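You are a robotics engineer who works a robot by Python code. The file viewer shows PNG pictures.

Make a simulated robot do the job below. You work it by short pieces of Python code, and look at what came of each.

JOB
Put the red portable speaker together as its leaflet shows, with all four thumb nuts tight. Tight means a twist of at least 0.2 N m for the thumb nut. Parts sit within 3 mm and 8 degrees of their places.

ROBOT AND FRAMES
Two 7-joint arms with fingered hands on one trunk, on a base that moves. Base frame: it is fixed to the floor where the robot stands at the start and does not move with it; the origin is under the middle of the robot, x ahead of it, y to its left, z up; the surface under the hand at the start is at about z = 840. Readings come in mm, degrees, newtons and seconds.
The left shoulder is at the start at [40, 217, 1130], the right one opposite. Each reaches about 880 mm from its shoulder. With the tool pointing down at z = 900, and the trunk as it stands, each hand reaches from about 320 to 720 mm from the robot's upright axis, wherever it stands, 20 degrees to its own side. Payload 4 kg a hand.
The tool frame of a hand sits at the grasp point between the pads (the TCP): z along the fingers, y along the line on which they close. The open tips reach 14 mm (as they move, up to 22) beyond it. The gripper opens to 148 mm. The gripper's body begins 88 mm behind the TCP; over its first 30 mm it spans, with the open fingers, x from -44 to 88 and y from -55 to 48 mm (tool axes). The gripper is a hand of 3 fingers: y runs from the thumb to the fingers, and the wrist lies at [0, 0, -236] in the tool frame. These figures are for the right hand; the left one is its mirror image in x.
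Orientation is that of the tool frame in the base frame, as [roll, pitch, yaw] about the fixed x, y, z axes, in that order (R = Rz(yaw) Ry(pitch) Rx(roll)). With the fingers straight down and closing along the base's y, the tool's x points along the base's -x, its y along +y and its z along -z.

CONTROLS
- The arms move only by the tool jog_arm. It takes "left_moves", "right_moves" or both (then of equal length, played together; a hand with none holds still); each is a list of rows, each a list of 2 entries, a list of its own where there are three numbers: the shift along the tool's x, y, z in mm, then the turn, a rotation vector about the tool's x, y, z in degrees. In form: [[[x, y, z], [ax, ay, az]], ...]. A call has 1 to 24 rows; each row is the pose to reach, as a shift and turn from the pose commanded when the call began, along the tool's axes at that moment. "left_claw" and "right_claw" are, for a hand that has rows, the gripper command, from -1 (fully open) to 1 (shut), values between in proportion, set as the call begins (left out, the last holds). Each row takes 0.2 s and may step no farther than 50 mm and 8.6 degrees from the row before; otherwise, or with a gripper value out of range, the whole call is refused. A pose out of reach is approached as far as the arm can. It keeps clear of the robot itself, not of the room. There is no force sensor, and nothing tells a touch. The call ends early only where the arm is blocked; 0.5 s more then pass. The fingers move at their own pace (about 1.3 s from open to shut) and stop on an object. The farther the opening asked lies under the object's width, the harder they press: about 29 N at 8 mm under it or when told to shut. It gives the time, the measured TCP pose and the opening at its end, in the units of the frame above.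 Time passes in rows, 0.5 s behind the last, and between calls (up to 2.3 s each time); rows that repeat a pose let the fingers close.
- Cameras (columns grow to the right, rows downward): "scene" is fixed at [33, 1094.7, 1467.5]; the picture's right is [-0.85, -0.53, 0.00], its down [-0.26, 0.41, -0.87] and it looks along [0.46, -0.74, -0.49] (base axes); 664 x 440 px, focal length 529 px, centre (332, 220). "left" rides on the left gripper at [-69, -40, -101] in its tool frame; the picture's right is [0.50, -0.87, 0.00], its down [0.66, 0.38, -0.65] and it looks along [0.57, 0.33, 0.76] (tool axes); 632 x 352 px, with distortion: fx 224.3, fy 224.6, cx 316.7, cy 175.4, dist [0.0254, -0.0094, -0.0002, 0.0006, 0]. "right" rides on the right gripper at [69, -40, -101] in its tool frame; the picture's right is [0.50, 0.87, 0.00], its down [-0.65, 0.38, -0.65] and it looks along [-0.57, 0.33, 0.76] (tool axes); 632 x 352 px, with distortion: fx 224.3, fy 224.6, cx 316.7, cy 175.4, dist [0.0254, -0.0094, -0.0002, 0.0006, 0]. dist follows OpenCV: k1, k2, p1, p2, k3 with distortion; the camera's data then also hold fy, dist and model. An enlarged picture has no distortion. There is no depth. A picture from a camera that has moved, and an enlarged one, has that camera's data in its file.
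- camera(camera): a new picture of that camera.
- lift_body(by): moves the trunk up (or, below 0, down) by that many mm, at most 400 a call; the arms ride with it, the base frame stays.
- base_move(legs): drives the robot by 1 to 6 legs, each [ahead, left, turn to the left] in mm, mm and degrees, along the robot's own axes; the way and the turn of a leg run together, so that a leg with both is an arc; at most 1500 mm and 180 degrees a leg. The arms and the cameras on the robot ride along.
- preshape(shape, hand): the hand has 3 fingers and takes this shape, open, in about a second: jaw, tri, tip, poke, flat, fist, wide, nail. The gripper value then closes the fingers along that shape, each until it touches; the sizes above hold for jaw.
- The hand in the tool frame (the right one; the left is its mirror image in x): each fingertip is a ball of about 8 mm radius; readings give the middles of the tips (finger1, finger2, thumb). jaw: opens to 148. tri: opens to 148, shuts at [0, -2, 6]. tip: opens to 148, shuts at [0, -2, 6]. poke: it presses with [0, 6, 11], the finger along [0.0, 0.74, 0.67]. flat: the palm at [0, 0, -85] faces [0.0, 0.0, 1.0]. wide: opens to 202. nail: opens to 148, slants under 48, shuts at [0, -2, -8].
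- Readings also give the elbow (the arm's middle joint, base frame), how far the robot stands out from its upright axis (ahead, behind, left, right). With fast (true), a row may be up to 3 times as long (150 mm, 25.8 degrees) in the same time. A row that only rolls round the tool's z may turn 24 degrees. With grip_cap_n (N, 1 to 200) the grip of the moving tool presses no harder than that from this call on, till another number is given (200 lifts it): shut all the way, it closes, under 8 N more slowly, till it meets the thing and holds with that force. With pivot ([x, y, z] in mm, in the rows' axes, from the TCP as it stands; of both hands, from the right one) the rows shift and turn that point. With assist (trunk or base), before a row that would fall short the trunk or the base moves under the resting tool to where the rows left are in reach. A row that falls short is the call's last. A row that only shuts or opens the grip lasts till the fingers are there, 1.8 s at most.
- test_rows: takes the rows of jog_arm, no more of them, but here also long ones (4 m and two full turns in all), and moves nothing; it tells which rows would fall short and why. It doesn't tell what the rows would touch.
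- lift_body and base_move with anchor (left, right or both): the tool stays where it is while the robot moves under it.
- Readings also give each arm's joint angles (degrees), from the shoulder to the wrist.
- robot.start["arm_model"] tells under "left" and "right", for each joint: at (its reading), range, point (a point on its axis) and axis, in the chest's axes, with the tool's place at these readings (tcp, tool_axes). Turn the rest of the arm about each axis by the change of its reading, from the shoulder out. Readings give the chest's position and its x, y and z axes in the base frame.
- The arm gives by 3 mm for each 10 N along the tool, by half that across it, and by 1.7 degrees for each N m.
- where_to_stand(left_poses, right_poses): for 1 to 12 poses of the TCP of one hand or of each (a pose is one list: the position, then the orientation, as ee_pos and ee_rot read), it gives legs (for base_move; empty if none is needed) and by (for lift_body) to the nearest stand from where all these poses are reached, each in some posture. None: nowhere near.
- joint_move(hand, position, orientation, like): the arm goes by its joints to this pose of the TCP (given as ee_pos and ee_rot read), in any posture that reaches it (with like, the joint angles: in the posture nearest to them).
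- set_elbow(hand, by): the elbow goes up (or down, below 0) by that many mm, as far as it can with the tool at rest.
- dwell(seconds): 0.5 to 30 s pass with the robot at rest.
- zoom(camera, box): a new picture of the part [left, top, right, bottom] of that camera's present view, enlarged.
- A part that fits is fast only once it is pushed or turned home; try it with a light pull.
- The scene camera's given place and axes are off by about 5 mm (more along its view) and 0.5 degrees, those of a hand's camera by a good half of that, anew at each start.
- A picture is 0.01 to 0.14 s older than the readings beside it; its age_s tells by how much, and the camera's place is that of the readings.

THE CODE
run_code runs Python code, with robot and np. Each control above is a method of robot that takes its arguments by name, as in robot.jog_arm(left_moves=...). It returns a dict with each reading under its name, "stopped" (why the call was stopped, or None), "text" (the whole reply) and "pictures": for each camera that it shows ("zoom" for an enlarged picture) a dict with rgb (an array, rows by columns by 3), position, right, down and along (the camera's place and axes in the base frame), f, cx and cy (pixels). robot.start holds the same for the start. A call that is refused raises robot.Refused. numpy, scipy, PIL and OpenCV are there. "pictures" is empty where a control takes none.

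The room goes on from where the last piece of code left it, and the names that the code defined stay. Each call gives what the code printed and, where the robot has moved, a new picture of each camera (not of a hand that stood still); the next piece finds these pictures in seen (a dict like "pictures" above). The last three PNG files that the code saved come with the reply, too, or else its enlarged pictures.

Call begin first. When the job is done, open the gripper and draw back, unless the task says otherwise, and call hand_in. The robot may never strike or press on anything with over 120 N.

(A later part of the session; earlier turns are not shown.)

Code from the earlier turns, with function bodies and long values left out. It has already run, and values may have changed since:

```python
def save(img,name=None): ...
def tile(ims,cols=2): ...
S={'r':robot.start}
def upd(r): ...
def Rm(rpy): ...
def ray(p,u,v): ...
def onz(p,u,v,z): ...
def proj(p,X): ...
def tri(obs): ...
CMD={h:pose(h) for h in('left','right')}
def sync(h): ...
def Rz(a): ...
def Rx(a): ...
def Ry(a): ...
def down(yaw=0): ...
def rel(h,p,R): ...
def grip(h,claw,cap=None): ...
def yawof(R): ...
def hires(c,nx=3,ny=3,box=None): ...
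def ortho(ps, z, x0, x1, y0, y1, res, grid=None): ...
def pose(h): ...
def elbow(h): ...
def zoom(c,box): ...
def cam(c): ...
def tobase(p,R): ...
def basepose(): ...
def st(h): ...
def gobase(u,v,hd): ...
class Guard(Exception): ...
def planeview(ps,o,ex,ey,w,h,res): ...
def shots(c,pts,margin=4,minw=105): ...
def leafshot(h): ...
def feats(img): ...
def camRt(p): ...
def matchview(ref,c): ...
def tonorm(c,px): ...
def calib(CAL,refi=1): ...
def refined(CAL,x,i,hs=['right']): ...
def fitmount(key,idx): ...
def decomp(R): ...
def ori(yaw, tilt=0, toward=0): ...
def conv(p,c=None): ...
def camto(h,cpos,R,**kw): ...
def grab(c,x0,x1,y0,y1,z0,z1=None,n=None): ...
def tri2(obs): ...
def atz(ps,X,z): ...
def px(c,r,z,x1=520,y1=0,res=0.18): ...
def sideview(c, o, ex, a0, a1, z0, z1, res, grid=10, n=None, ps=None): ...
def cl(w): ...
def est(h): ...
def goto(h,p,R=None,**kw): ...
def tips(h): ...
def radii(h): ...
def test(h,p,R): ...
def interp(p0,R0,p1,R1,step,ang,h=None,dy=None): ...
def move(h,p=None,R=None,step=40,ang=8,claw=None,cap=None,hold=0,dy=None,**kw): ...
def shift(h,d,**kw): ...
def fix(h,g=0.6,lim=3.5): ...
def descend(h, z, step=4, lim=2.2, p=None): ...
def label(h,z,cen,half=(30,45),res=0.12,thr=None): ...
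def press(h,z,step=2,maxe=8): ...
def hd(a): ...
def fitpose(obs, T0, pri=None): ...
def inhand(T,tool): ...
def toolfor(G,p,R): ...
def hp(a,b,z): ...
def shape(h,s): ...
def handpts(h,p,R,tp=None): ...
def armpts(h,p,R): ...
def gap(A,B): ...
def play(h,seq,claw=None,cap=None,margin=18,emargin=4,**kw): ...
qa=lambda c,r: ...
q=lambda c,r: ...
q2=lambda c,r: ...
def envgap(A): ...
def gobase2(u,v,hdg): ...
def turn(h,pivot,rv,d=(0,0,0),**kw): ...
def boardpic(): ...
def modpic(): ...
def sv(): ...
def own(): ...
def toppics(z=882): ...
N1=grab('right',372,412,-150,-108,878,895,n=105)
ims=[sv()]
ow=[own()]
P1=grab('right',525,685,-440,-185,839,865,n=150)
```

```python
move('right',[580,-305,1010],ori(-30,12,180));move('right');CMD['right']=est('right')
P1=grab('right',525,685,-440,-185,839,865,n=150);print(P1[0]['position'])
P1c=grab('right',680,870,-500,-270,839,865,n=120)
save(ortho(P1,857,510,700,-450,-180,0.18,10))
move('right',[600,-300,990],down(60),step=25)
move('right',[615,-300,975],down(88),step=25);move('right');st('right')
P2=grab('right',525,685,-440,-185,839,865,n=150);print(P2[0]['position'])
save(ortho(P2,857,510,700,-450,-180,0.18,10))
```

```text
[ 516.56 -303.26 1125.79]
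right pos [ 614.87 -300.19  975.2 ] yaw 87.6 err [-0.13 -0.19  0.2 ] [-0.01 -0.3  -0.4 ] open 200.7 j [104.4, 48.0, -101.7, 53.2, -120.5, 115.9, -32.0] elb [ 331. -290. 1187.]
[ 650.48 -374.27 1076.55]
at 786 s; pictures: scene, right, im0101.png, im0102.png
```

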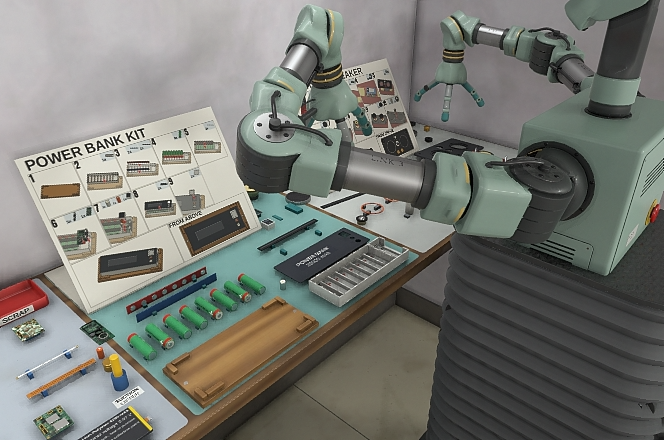

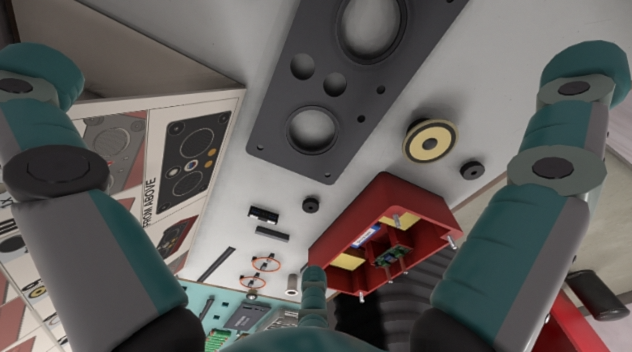

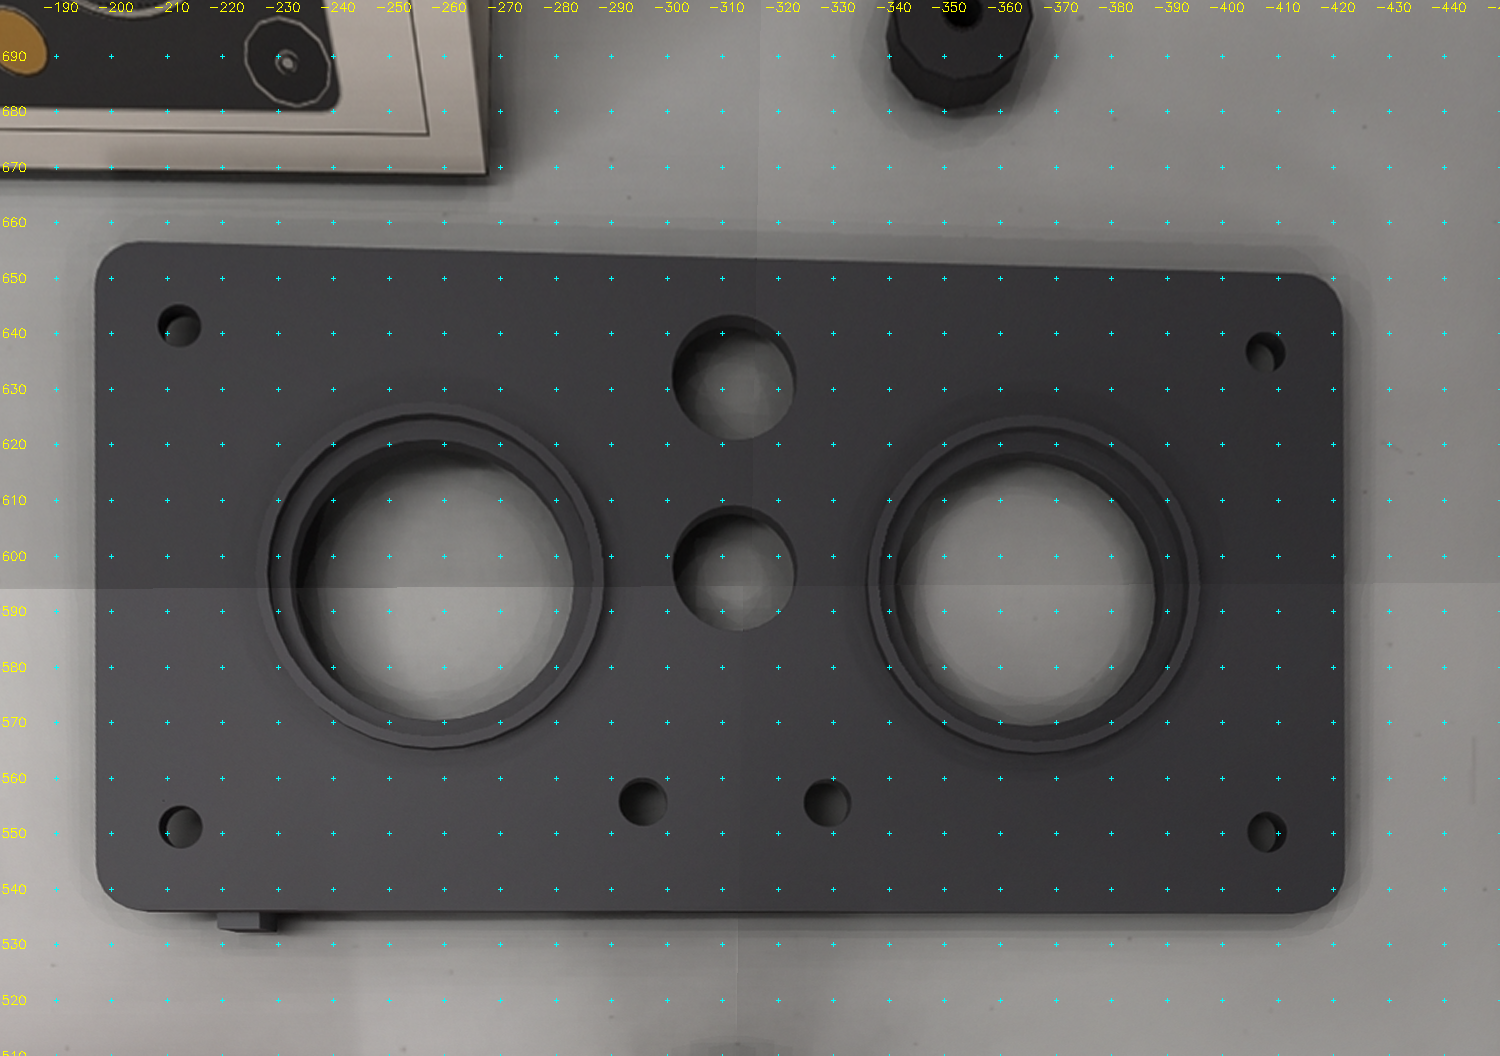

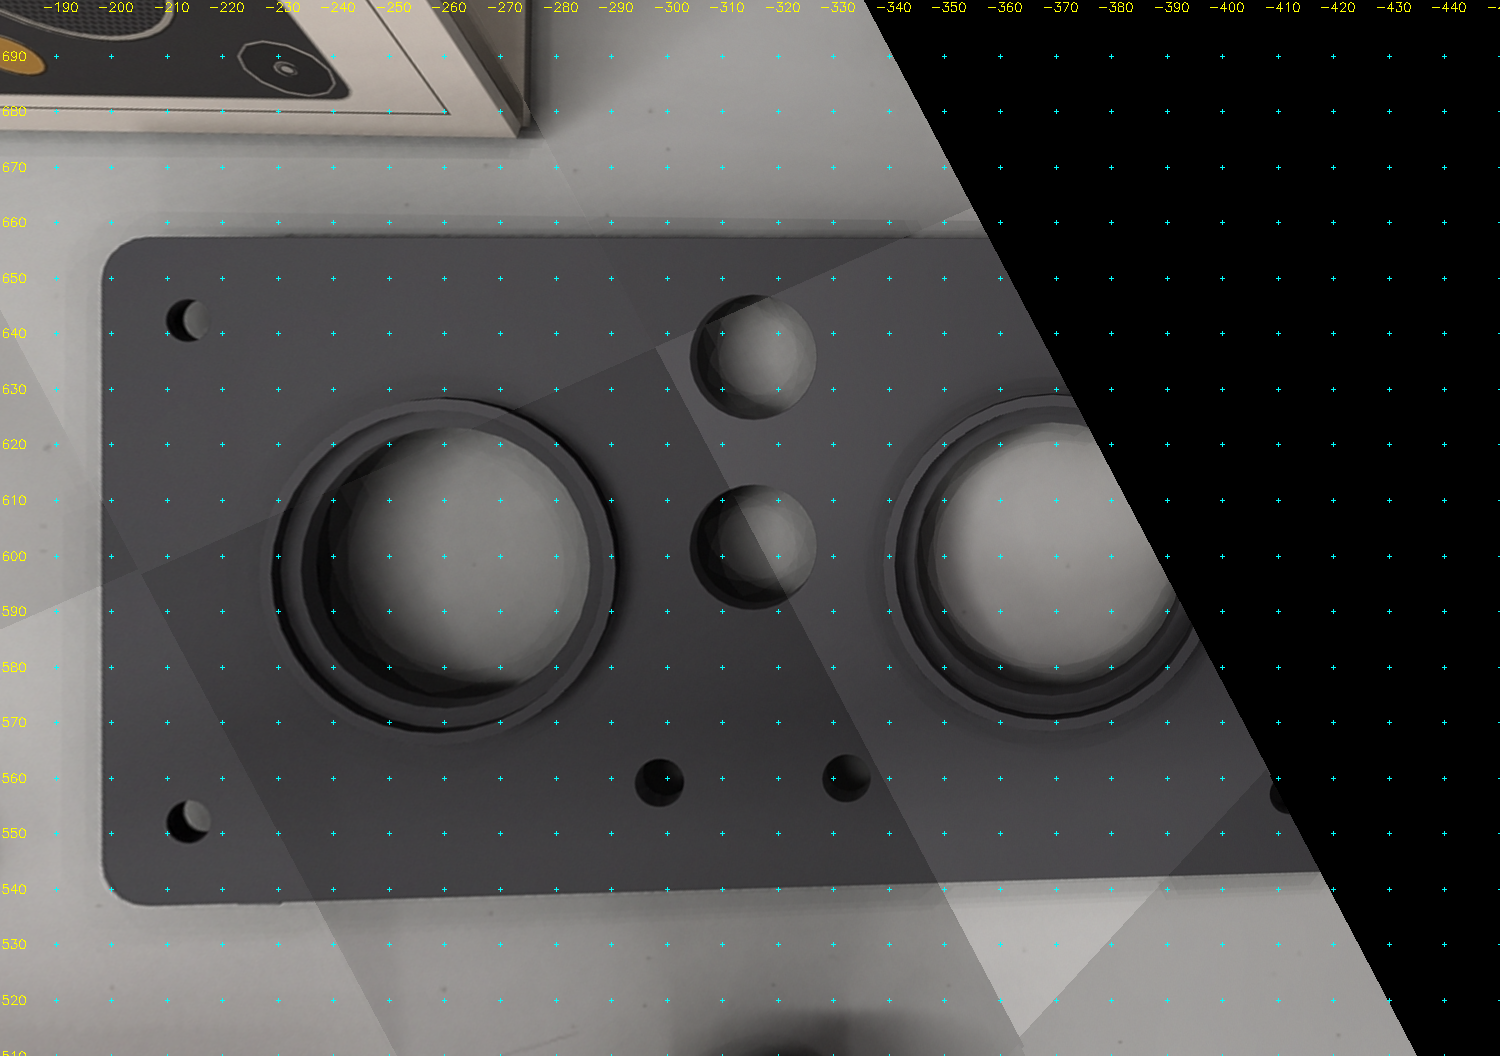

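```python
q=lambda c,r: px(c,r,857,700,-180,0.18)
for n,a,b in [('LB',(179,326),(187,320)),('LF',(181,827),(188,821)),('tw',(734,377),(753,357)),('port',(735,568),(753,547)),('sL',(643,801),(659,782)),('sR',(827,803),(846,778)),('ringL',(430,576),(438,573)),('bar',(218,925),(240,905))]:
    print(n,tri2([(P1,q(*a)),(P2,q(*b))]))
for c in(-0.9,-0.8,-0.7,-0.6,-0.5):
    grip('right',c,cap=200);move('right',hold=1);print(c,S['r']['right_opening'],S['r']['right_fingertips'])
grip('right',-1)
```

```text
LB (array([ 642.41, -211.49,  854.32]), [0.2, 0.2])
LF (array([ 551.31, -212.01,  854.79]), [0.2, 0.2])
tw (array([ 635.44, -312.83,  848.62]), [0.52, 0.52])
port (array([ 599.96, -312.97,  848.92]), [0.46, 0.46])
sL (array([ 556.6 , -295.91,  850.21]), [0.41, 0.41])
sR (array([ 556.52, -330.14,  848.11]), [0.49, 0.49])
ringL (array([ 596.6 , -257.45,  855.15]), [0.43, 0.43])
bar (array([ 533.6 , -217.56,  849.75]), [0.65, 0.65])
-0.9 192.0 [[89.9, 52.2, -7.4], [-90.2, 52.0, -7.6], [0.1, -104.0, -10.3]]
-0.8 182.3 [[84.6, 49.4, -5.2], [-85.0, 49.2, -5.1], [0.4, -98.5, -5.5]]
-0.7 170.8 [[81.3, 46.4, -0.6], [-80.6, 46.4, -0.4], [-0.1, -92.9, -0.6]]
-0.6 157.8 [[77.4, 44.1, 2.4], [-76.2, 43.3, 2.9], [-0.2, -89.2, 1.9]]
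-0.5 146.8 [[72.9, 41.6, 4.4], [-72.2, 42.6, 5.1], [-0.1, -84.7, 5.9]]
at 795 s; pictures: scene
```

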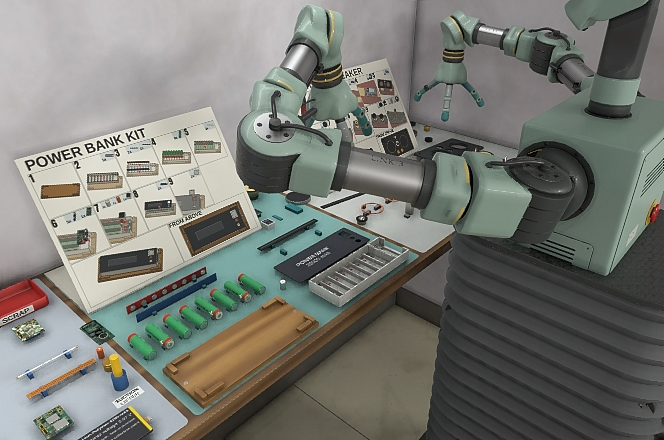

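```python
pb=np.array([573.0,-324,849.5])
grip('right',-0.85)
move('right',[pb[0],pb[1],920],down(89.7),step=20)
goto('right',pb+[0,0,25],step=12);st('right')
ok=descend('right',pb[2],step=5)
print(tips('right'))
grip('right',-0.72,cap=6);move('right',hold=1);print(S['r']['right_fingertips'],est('right')[0])
grip('right',-0.3,cap=16);move('right',hold=3);print(S['r']['right_fingertips'],est('right')[0],S['r']['right_opening'])
Q0=grab('right',535,660,-380,-195,839,865,n=150);t0=Q0[0]['tool']
shift('right',[0,0,6],step=2);move('right',hold=2);print(S['r']['right_fingertips'],est('right')[0])
Q1=grab('right',535,660,-380,-195,839,875,n=150);t1=Q1[0]['tool']
save(tile([ortho(Q0,851,520,670,-400,-190,0.27,10),ortho(Q1,851+t1[0][2]-t0[0][2],520,670,-400,-190,0.27,10)]))
```

```text
right pos [ 572.82 -323.75  873.5 ] yaw 89.4 err [-0.18  0.25 -1.  ] [-0.1 -0.2 -0.3] open 185.5 j [92.8, 58.3, -97.8, 67.1, -118.8, 102.8, -23.2] elb [ 290. -334. 1132.]
descended [(869.5, 0.4), (864.5, 1.3), (859.5, 0.9), (854.5, 1.0), (849.5, 0.6)]
[[ 520.7  -412.92  856.51]
 [ 523.53 -238.14  855.71]
 [ 674.51 -326.43  856.48]]
[[82.1, 47.0, -2.0], [-81.4, 47.1, -1.3], [0.6, -95.0, -2.7]] [ 572.97 -324.96  849.97]
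[[64.3, 39.1, 6.6], [-63.0, 38.2, 6.2], [0.6, -91.3, 0.7]] [ 573.78 -323.58  854.31] 138.8
[[62.9, 36.9, 5.7], [-63.7, 37.0, 5.8], [0.3, -74.6, 4.8]] [ 573.36 -324.36  857.82]
at 809 s; pictures: scene, right, im0103.png
```

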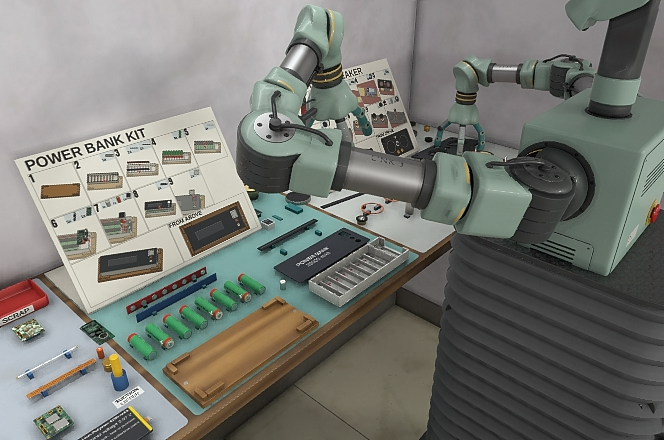

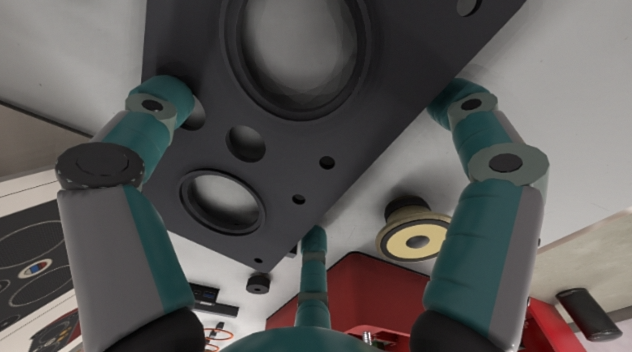

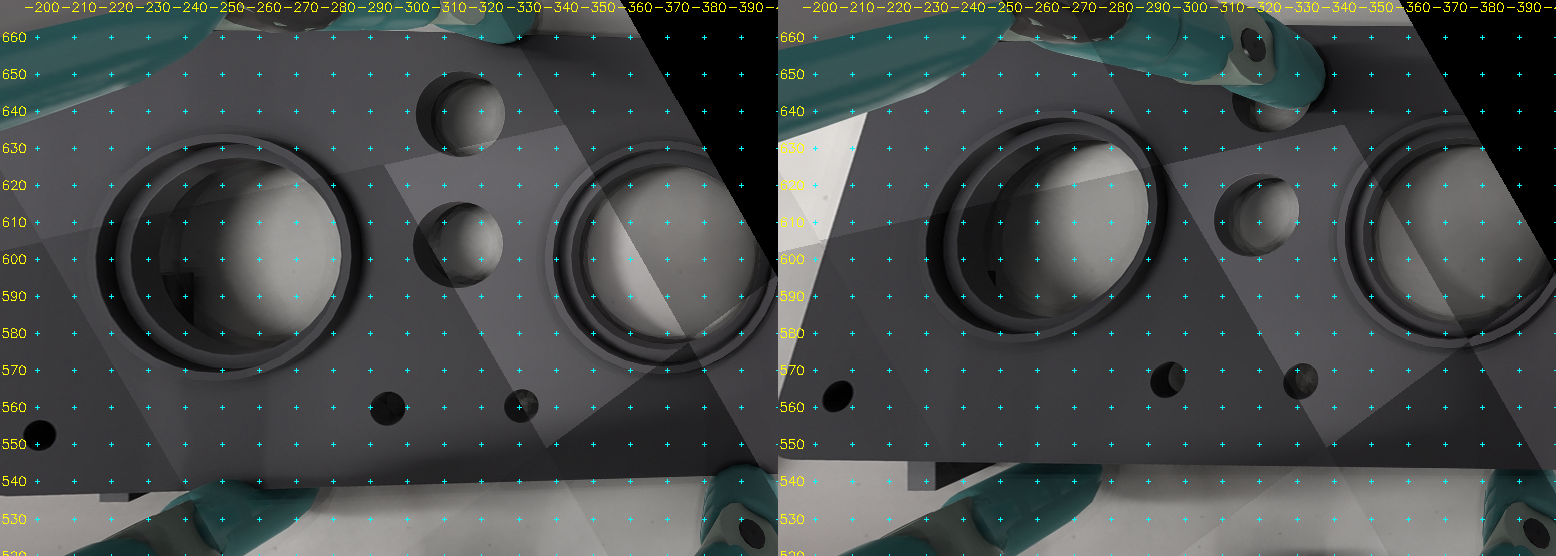

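```python
shift('right',[0,0,-2])
for c in(-0.42,-0.54,-0.66,-0.78,-0.9):
    grip('right',c,cap=6);move('right',hold=1);print(c,S['r']['right_fingertips'],est('right')[0])
move('right',[573,-324,930],step=15)
Q2=grab('right',525,670,-400,-190,839,865,n=150)
save(ortho(Q2,851,520,680,-400,-180,0.2,10))
sc=cam('scene');uv=proj(sc,[596,-313,850])[0];save(zoom('scene',[uv[0]-55,uv[1]-36,uv[0]+55,uv[1]+36])['rgb'])
```

```text
-0.42 [[68.4, 39.7, 5.5], [-69.2, 39.6, 6.0], [0.4, -78.9, 6.5]] [ 573.09 -324.34  857.82]
-0.54 [[74.2, 42.8, 4.3], [-74.3, 42.5, 4.1], [0.2, -82.8, 4.6]] [ 573.42 -323.7   856.46]
-0.66 [[79.6, 46.0, -0.2], [-80.1, 46.2, 0.1], [-0.3, -89.3, 1.2]] [ 572.85 -323.6   855.74]
-0.78 [[84.9, 48.4, -4.2], [-85.4, 48.8, -4.1], [-0.2, -97.8, -4.2]] [ 572.82 -323.72  855.33]
-0.9 [[89.8, 52.3, -8.3], [-89.3, 51.8, -8.3], [0.2, -104.4, -9.2]] [ 572.6  -323.56  855.05]
at 819 s; pictures: scene, right, im0104.png, im0105.png
```

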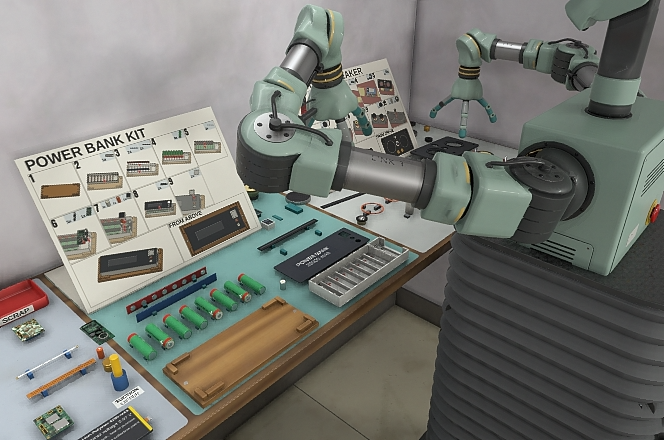

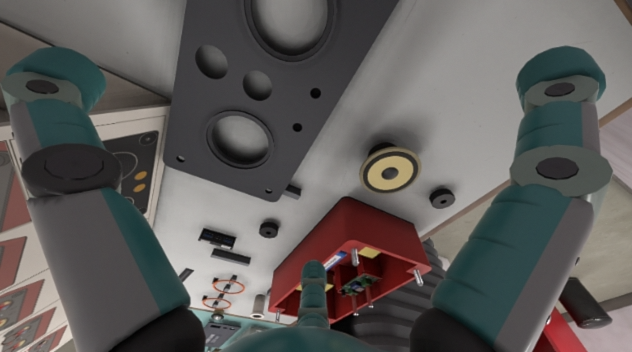

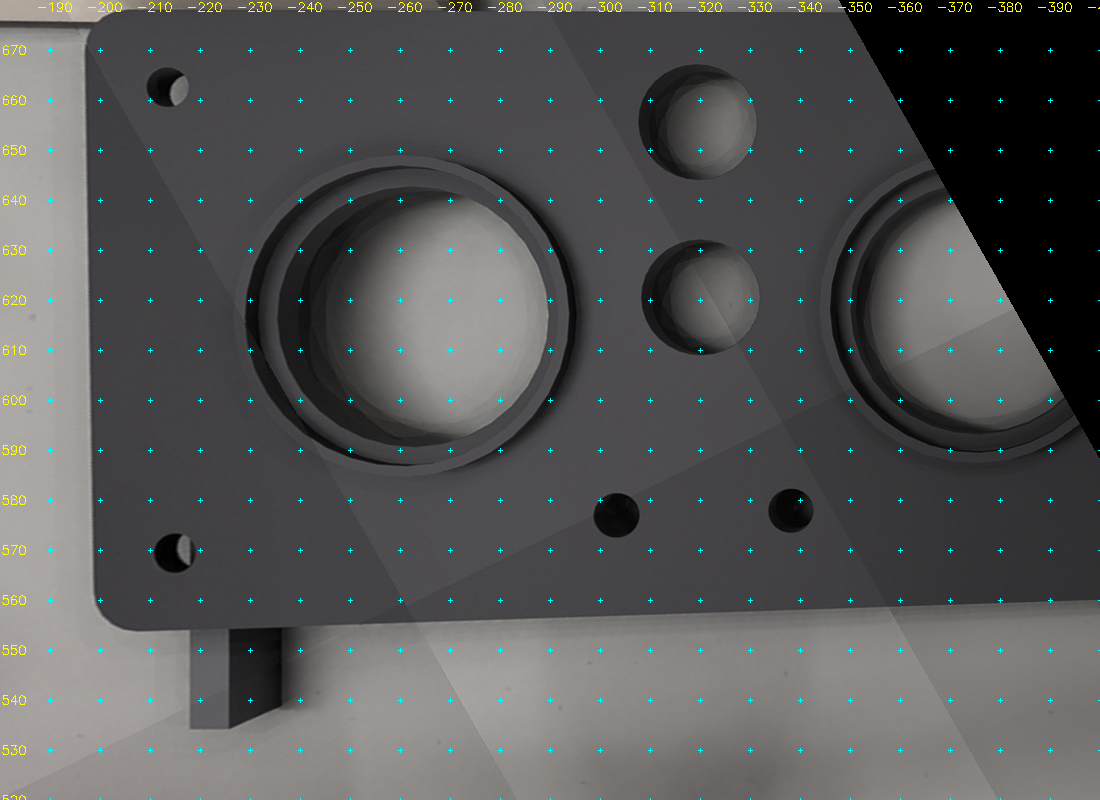

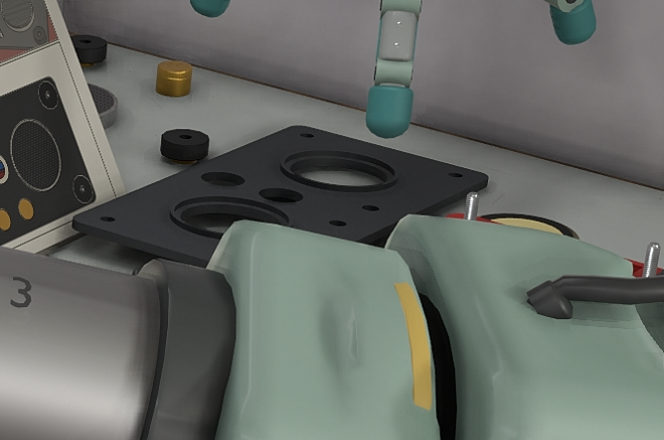

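```python
import inspect
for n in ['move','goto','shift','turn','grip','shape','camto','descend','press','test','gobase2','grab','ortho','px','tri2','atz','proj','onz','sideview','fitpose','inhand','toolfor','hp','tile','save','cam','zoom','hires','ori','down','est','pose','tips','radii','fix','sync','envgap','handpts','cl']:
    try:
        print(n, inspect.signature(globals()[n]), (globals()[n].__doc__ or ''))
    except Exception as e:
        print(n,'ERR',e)
st('right'); st('left'); print(basepose())
a=cam('right'); b=cam('scene')
save(np.vstack([a['rgb'], b['rgb'][:,:632]]),'a.png')
```

```text
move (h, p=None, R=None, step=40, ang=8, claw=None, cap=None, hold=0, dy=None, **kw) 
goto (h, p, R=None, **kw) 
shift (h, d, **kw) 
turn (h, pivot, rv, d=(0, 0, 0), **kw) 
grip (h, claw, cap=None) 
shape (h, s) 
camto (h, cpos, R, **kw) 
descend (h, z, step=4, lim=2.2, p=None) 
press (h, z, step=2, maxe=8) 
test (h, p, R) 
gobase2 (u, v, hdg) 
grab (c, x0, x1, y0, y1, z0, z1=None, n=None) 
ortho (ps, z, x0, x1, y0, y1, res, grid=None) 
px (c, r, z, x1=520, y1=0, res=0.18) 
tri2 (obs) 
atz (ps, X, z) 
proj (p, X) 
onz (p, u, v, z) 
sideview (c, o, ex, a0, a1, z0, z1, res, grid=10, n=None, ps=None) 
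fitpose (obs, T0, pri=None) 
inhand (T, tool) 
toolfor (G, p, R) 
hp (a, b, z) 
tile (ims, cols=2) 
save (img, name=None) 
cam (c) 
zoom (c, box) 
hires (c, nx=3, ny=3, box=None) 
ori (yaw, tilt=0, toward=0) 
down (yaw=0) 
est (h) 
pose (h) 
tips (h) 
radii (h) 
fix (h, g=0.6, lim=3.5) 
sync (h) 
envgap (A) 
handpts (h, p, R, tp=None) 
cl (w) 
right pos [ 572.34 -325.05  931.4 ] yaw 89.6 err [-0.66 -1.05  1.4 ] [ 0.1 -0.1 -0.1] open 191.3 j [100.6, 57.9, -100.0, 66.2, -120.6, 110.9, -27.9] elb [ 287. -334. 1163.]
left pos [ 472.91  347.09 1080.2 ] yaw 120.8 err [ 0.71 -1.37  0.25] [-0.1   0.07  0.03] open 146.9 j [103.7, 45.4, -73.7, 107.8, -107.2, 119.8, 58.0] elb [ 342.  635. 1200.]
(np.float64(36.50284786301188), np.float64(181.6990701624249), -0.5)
at 819 s; pictures: a.png
```

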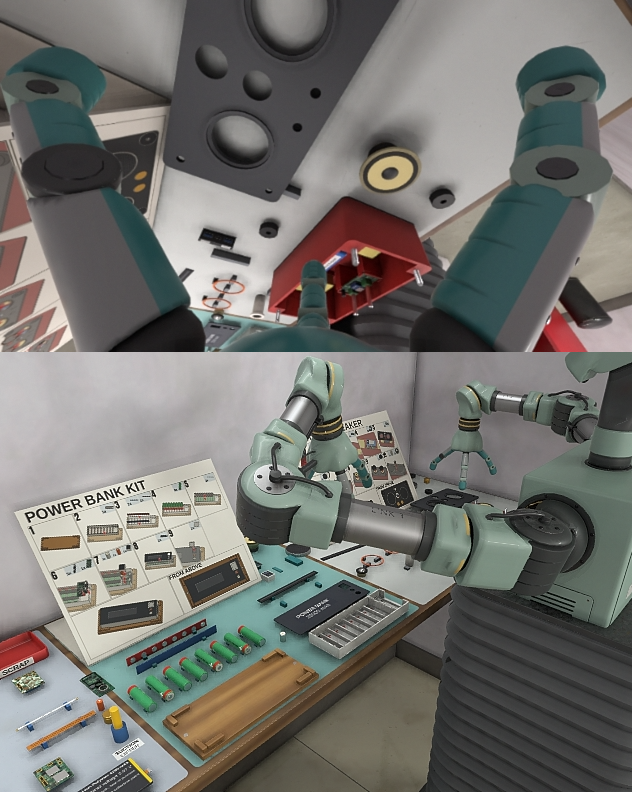

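```python
move('right',[573,-320,965],down(90))
shape('right','jaw')
move('right',[575,-270,975],down(90))
st('right'); print(tips('right'))
T1=grab('right',545,690,-440,-190,840,856)
im=ortho(T1,849,535,700,-445,-185,0.25,grid=20)
save(im,'a.png'); print(T1[0]['position'], len(T1))
```

```text
right pos [ 576.33 -268.8   976.3 ] yaw 90.1 err [1.33 1.2  1.3 ] [-0.1 -0.   0.1] open 147.5 j [105.7, 55.1, -100.0, 72.9, -121.8, 117.0, -22.2] elb [ 300. -321. 1184.]
[[ 534.86 -339.29  970.02]
 [ 534.41 -196.69  971.57]
 [ 658.43 -268.27  970.6 ]]
[ 614.39 -341.21 1076.74] 9
at 822 s; pictures: scene, right, a.png
```

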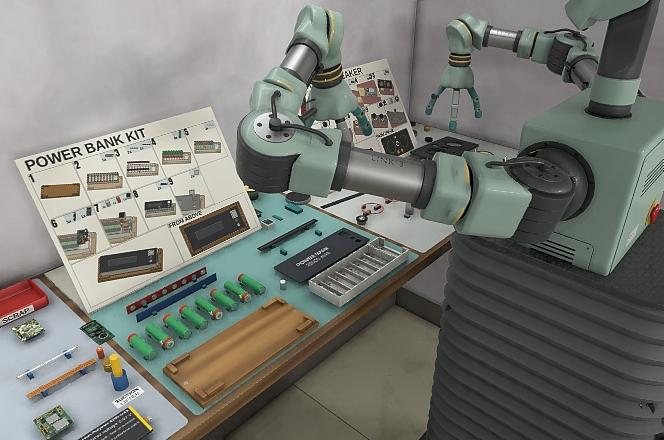

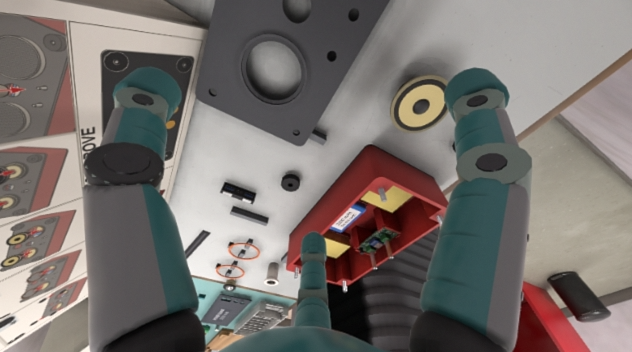

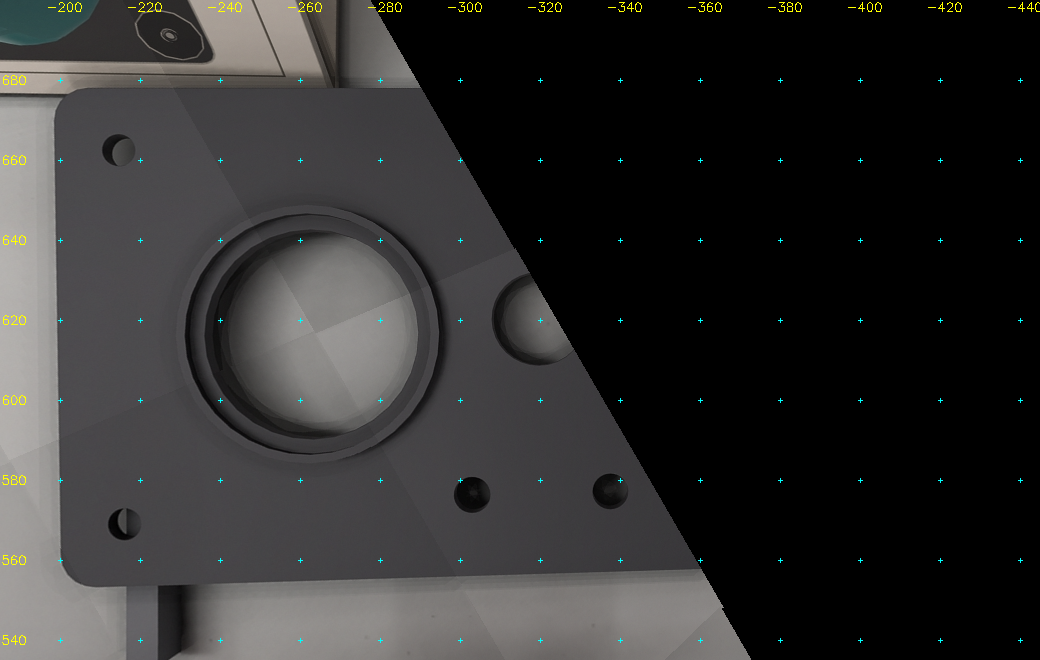

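```python
move('right',[565,-345,975],down(90))
st('right')
T2=grab('right',545,690,-440,-190,840,856)
im=ortho(T2,849,535,700,-445,-185,0.25,grid=20)
save(im,'a.png'); print(T2[0]['position'], len(T2))
```

```text
right pos [ 565.48 -345.45  973.9 ] yaw 90.0 err [ 0.48 -0.45 -1.1 ] [0.1 0.  0. ] open 147.5 j [107.2, 57.9, -103.2, 62.5, -121.8, 117.1, -35.6] elb [ 283. -331. 1187.]
[ 604.02 -417.48 1074.73] 6
at 823 s; pictures: scene, right, a.png
```

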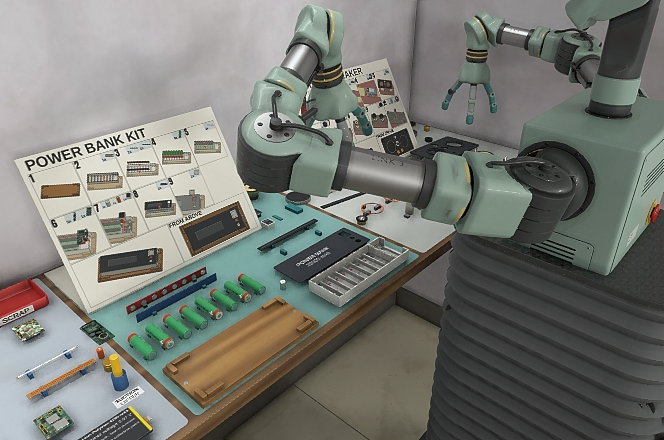

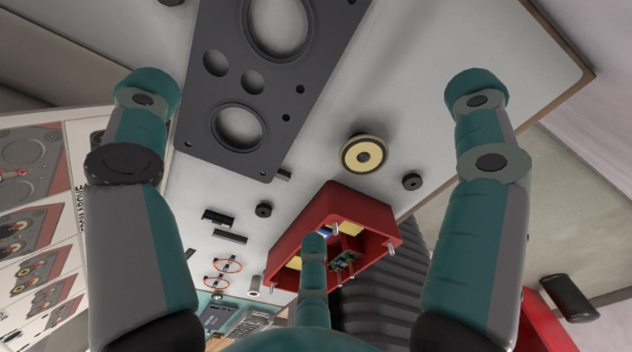

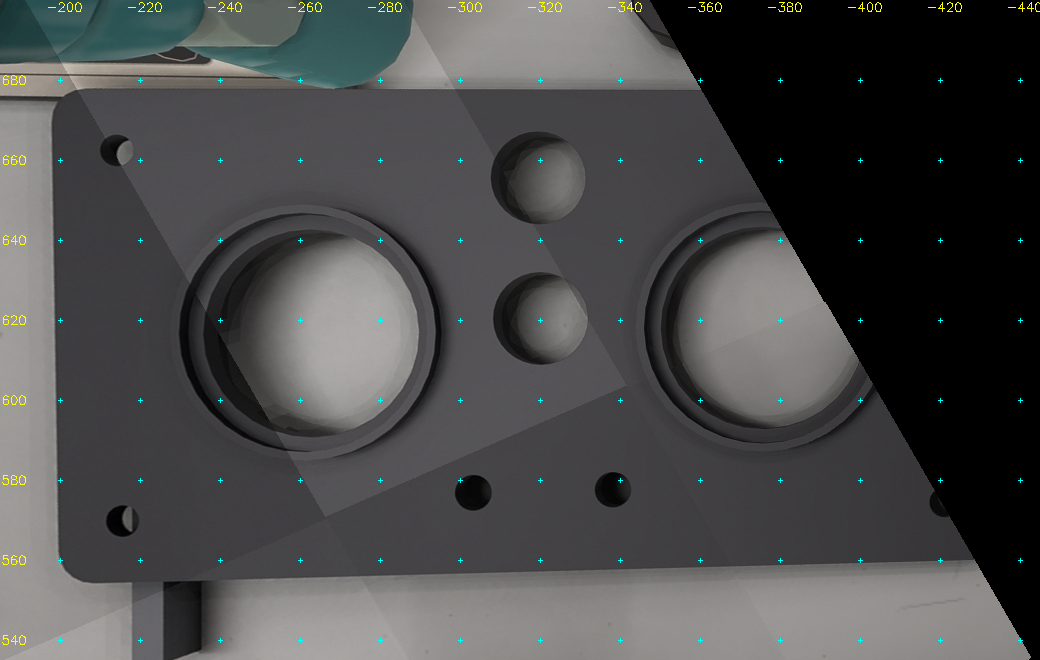

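```python
BC=np.array([617.6,-319.7]); BY=0.7
pg=np.r_[BC+23.7*np.array([np.cos(np.radians(BY)),np.sin(np.radians(BY))]),856]
Rg=down(90+BY)
print(pg); print(test('right',pg,Rg))
print(envgap(handpts('right',pg,Rg)))
```

```text
[ 641.3  -319.41  856.  ]
every row is in reach
right fingertips at the last pose, as now bent (base frame): [[525.0, -489.0, 850.0], [549.0, -348.0, 851.0], [658.0, -439.0, 850.0]]
{'side wall': np.float64(80.12047123117708), 'back wall': np.float64(140.11300658127686), 'leaflet': np.float64(35.47082016126092), 'leaflet2': np.float64(624.4722000774028)}
at 823 s; pictures: scene
```

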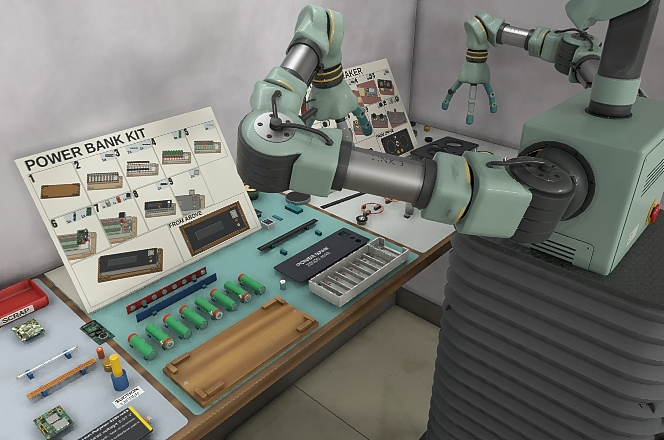

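```python
move('right',[pg[0]-30,pg[1],930],Rg,claw=cl(86),cap=10)
move('right',[pg[0],pg[1],885],Rg,step=20,hold=1)
fix('right'); st('right'); print(tips('right'), radii('right'))
T3=grab('right',545,715,-440,-190,840,880)
im=ortho(T3,849,535,720,-420,-185,0.25,grid=20)
save(im,'a.png'); print(T3[0]['position'], len(T3))
```

```text
right pos [ 642.45 -318.38  885.5 ] yaw 90.5 err [0.61 0.11 0.19] [ 0.07  0.07 -0.08] open 86.0 j [92.5, 41.7, -98.9, 36.2, -116.1, 105.3, -39.9] elb [ 365. -257. 1134.]
[[ 617.12 -362.18  879.49]
 [ 616.95 -274.68  879.4 ]
 [ 693.74 -318.21  879.41]] [50.6 50.6 51.3]
[ 681.93 -390.71  985.7 ] 16
at 826 s; pictures: scene, right, a.png
```

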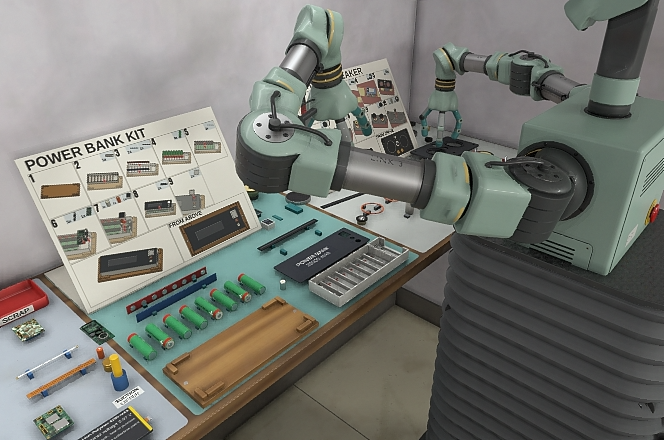

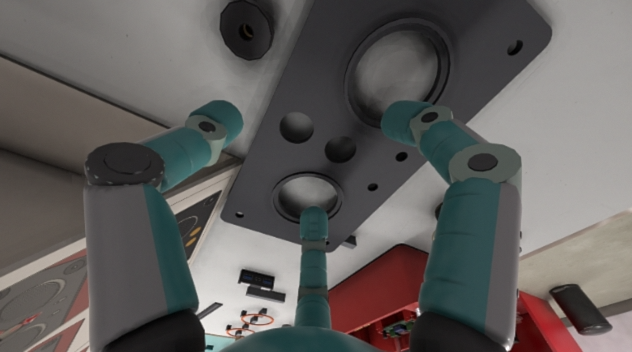

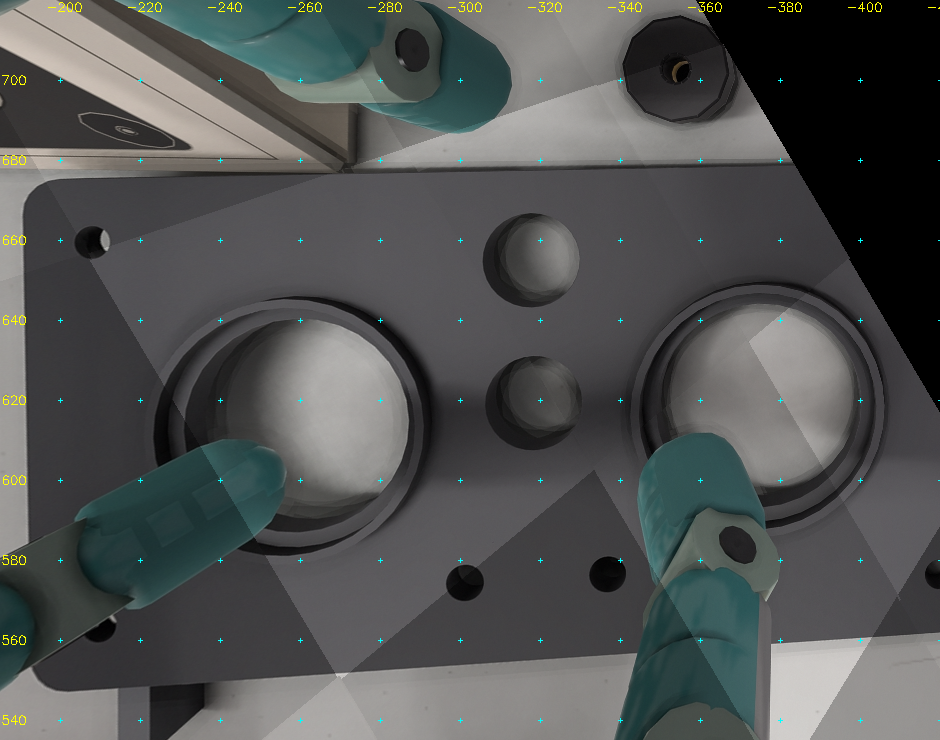

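```python
shift('right',[-1.2,0,-12],step=10)
descend('right',855.8,step=4)
st('right'); print(tips('right'), radii('right'))
a=cam('right'); z=zoom('right',[170,20,500,260])
save(z['rgb'],'a.png')
```

```text
descended [(869.8, 0.3), (866.3, 0.3), (862.8, -0.5), (859.3, -0.4), (855.8, 0.4)]
right pos [ 641.64 -320.14  856.4 ] yaw 90.5 err [ 1.   -1.65  0.6 ] [-0.03 -0.03 -0.08] open 86.0 j [89.2, 41.9, -97.6, 36.2, -115.3, 101.7, -38.3] elb [ 366. -261. 1119.]
[[ 616.32 -363.96  850.42]
 [ 616.16 -276.45  850.18]
 [ 692.94 -319.99  850.4 ]] [50.6 50.6 51.3]
at 830 s; pictures: scene, right, a.png
```

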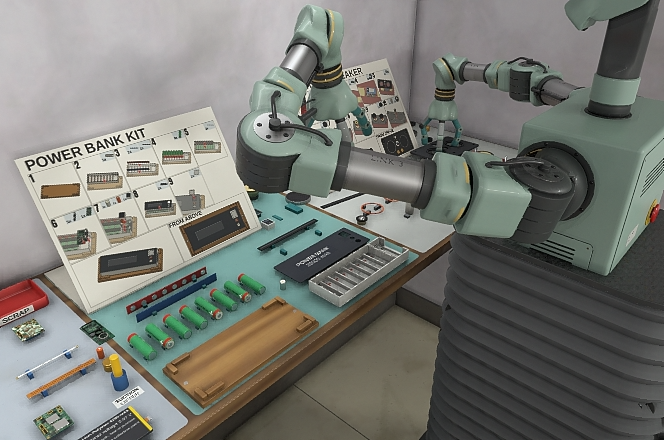

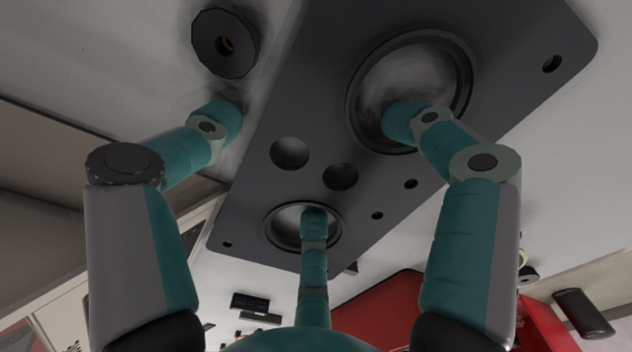

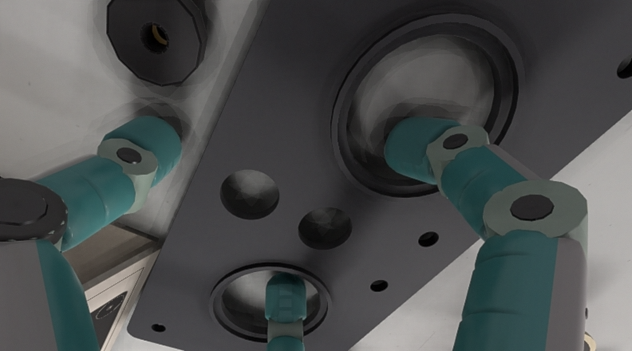

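```python
shift('right',[0,0,-0.5])
grip('right',cl(68),cap=7)
move('right',hold=3)
st('right'); print(tips('right'), radii('right'))
z=zoom('right',[170,20,500,260])
save(z['rgb'],'a.png')
```

```text
right pos [ 640.37 -319.25  856.4 ] yaw 90.5 err [-0.27 -0.76  1.1 ] [-0.03 -0.03 -0.08] open 68.0 j [89.1, 42.0, -97.6, 36.6, -115.3, 101.6, -38.0] elb [ 361. -262. 1120.]
[[ 619.58 -355.22  850.44]
 [ 618.95 -283.13  850.46]
 [ 682.57 -319.37  850.4 ]] [41.6 42.  42.2]
at 833 s; pictures: scene, right, a.png
```

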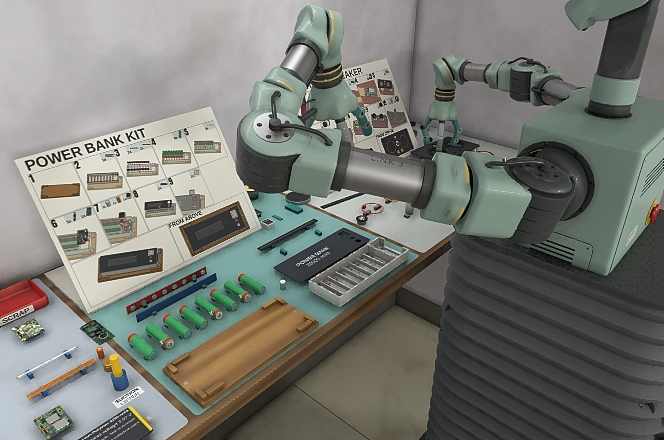

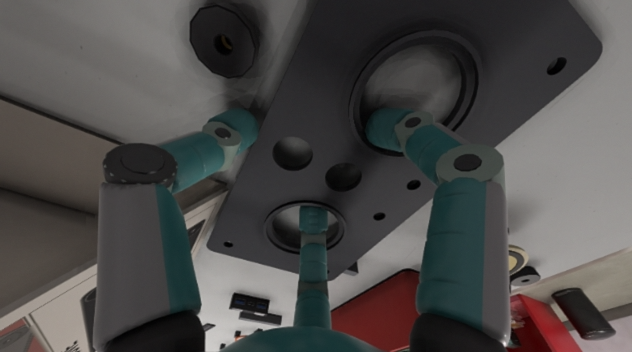

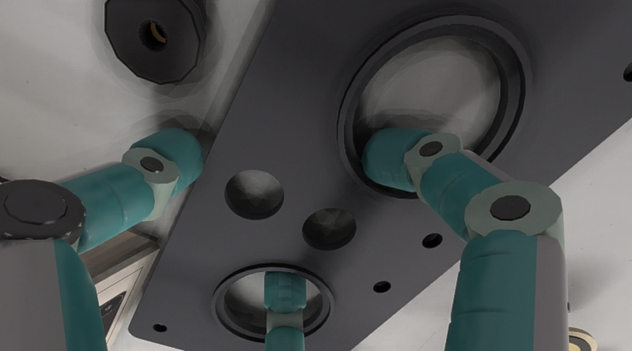

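```python
grip('right',cl(58),cap=7)
move('right',hold=3)
st('right'); print(tips('right'), radii('right'))
z=zoom('right',[170,20,500,260])
save(z['rgb'],'a.png')
```

```text
right pos [ 640.38 -319.35  855.8 ] yaw 90.5 err [-0.26 -0.86  0.5 ] [-0.03 -0.03 -0.08] open 66.4 j [89.1, 42.1, -97.5, 36.7, -115.3, 101.6, -37.9] elb [ 361. -262. 1120.]
[[ 621.09 -354.31  850.94]
 [ 620.39 -285.42  851.36]
 [ 680.28 -319.29  849.9 ]] [39.9 39.4 39.9]
at 835 s; pictures: scene, a.png
```

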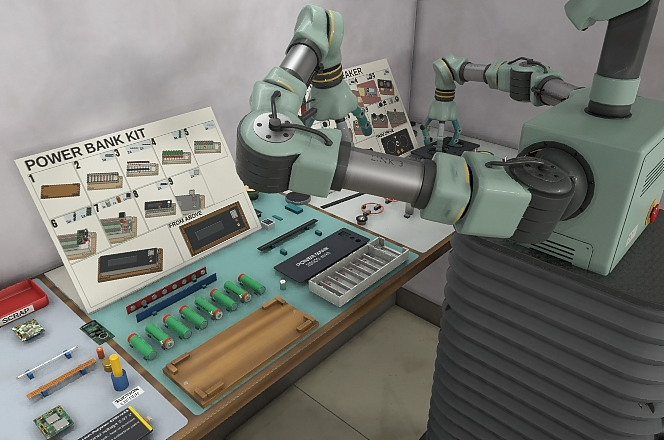

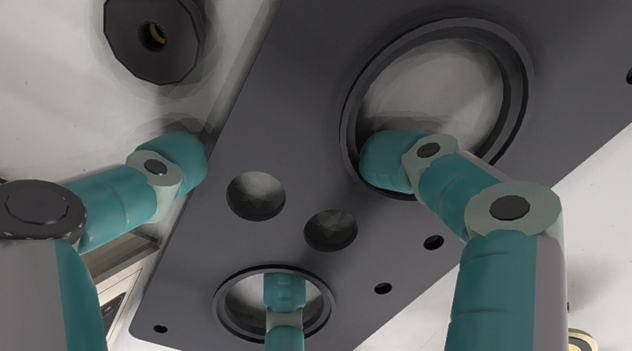

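```python
grip('right',cl(56),cap=11)
print(radii('right'), S['r']['right']['opening'] if 'right' in S['r'] and isinstance(S['r']['right'],dict) and 'opening' in S['r']['right'] else '')
shift('right',[-2,0,4],step=2,hold=1)
shift('right',[-3,0,8],step=4,hold=1)
st('right'); print(tips('right'), radii('right'))
z=zoom('right',[170,20,500,260])
save(z['rgb'],'a.png')
```

```text
[39.9 39.4 38.8] 
right pos [ 635.66 -319.07  867.  ] yaw 90.5 err [ 0.02 -0.57 -0.3 ] [ 0.07 -0.13 -0.08] open 64.8 j [90.7, 44.1, -98.0, 41.1, -115.9, 102.6, -36.1] elb [ 355. -274. 1127.]
[[ 616.38 -354.02  862.04]
 [ 615.67 -285.12  862.58]
 [ 674.47 -319.01  862.07]] [39.9 39.4 38.8]
at 837 s; pictures: scene, right, a.png
```

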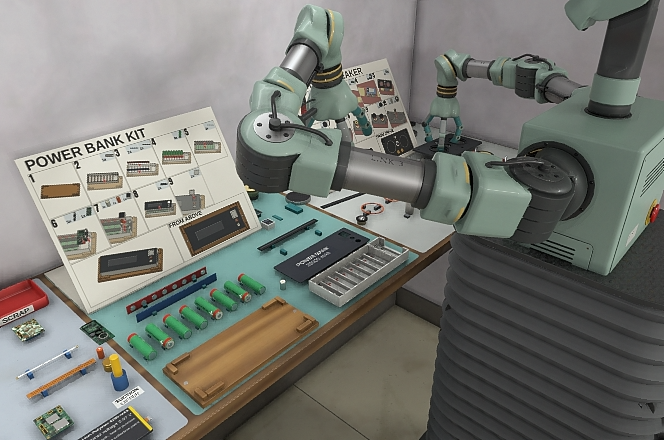

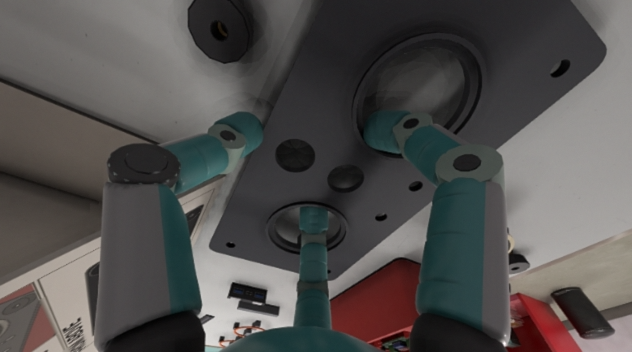

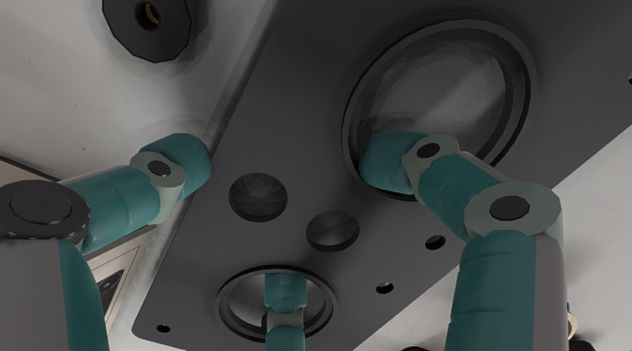

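```python
shift('right',[-8,0,25],step=8,hold=1)
shift('right',[-25,0,55],step=14,hold=1)
st('right'); print(radii('right'))
z=zoom('right',[170,20,500,260])
save(z['rgb'],'a.png')
```

```text
right pos [ 604.05 -319.46  946.9 ] yaw 90.5 err [ 1.41 -0.97 -0.4 ] [ 0.07 -0.13 -0.08] open 64.6 j [101.8, 51.3, -101.6, 55.7, -119.3, 112.2, -33.6] elb [ 319. -308. 1172.]
[40.7 41.9 38.4]
at 841 s; pictures: scene, right, a.png
```

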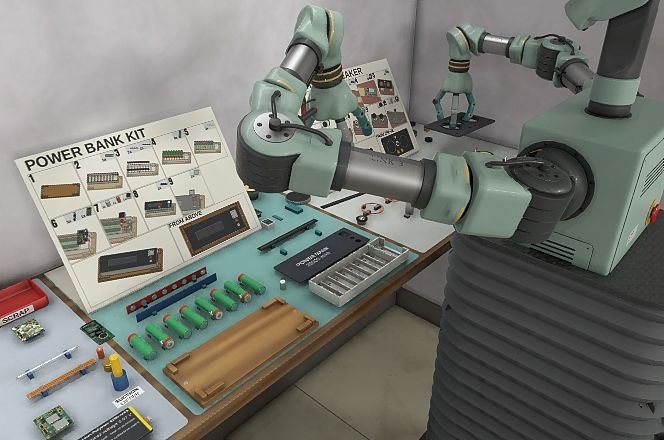

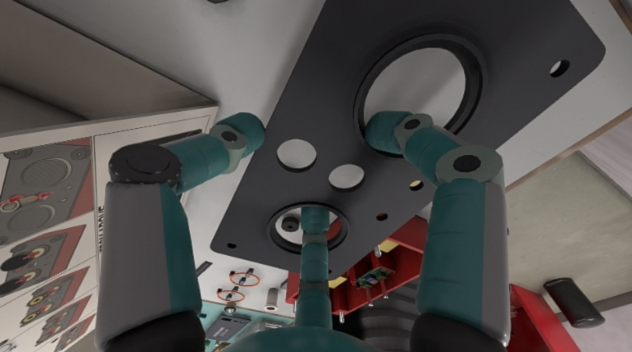

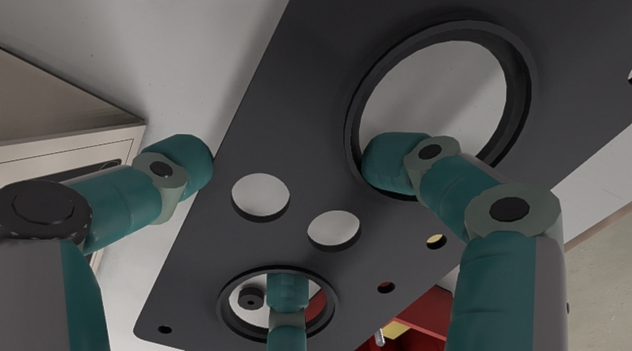

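```python
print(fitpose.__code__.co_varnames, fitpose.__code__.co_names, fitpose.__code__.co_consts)
T4=grab('right',520,650,-440,-190,930,950)
im=ortho(T4,941,500,660,-445,-185,0.25,grid=20)
save(im,'a.png'); print(T4[0]['position'], len(T4), T4[0].keys())
```

```text
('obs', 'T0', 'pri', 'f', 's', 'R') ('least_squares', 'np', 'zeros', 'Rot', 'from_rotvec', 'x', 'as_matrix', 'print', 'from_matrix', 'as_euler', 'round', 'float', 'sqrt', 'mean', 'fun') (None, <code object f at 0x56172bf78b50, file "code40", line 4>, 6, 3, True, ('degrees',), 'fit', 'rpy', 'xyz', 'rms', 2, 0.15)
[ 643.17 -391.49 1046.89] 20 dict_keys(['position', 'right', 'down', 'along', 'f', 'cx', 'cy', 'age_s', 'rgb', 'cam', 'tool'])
at 841 s; pictures: a.png
```

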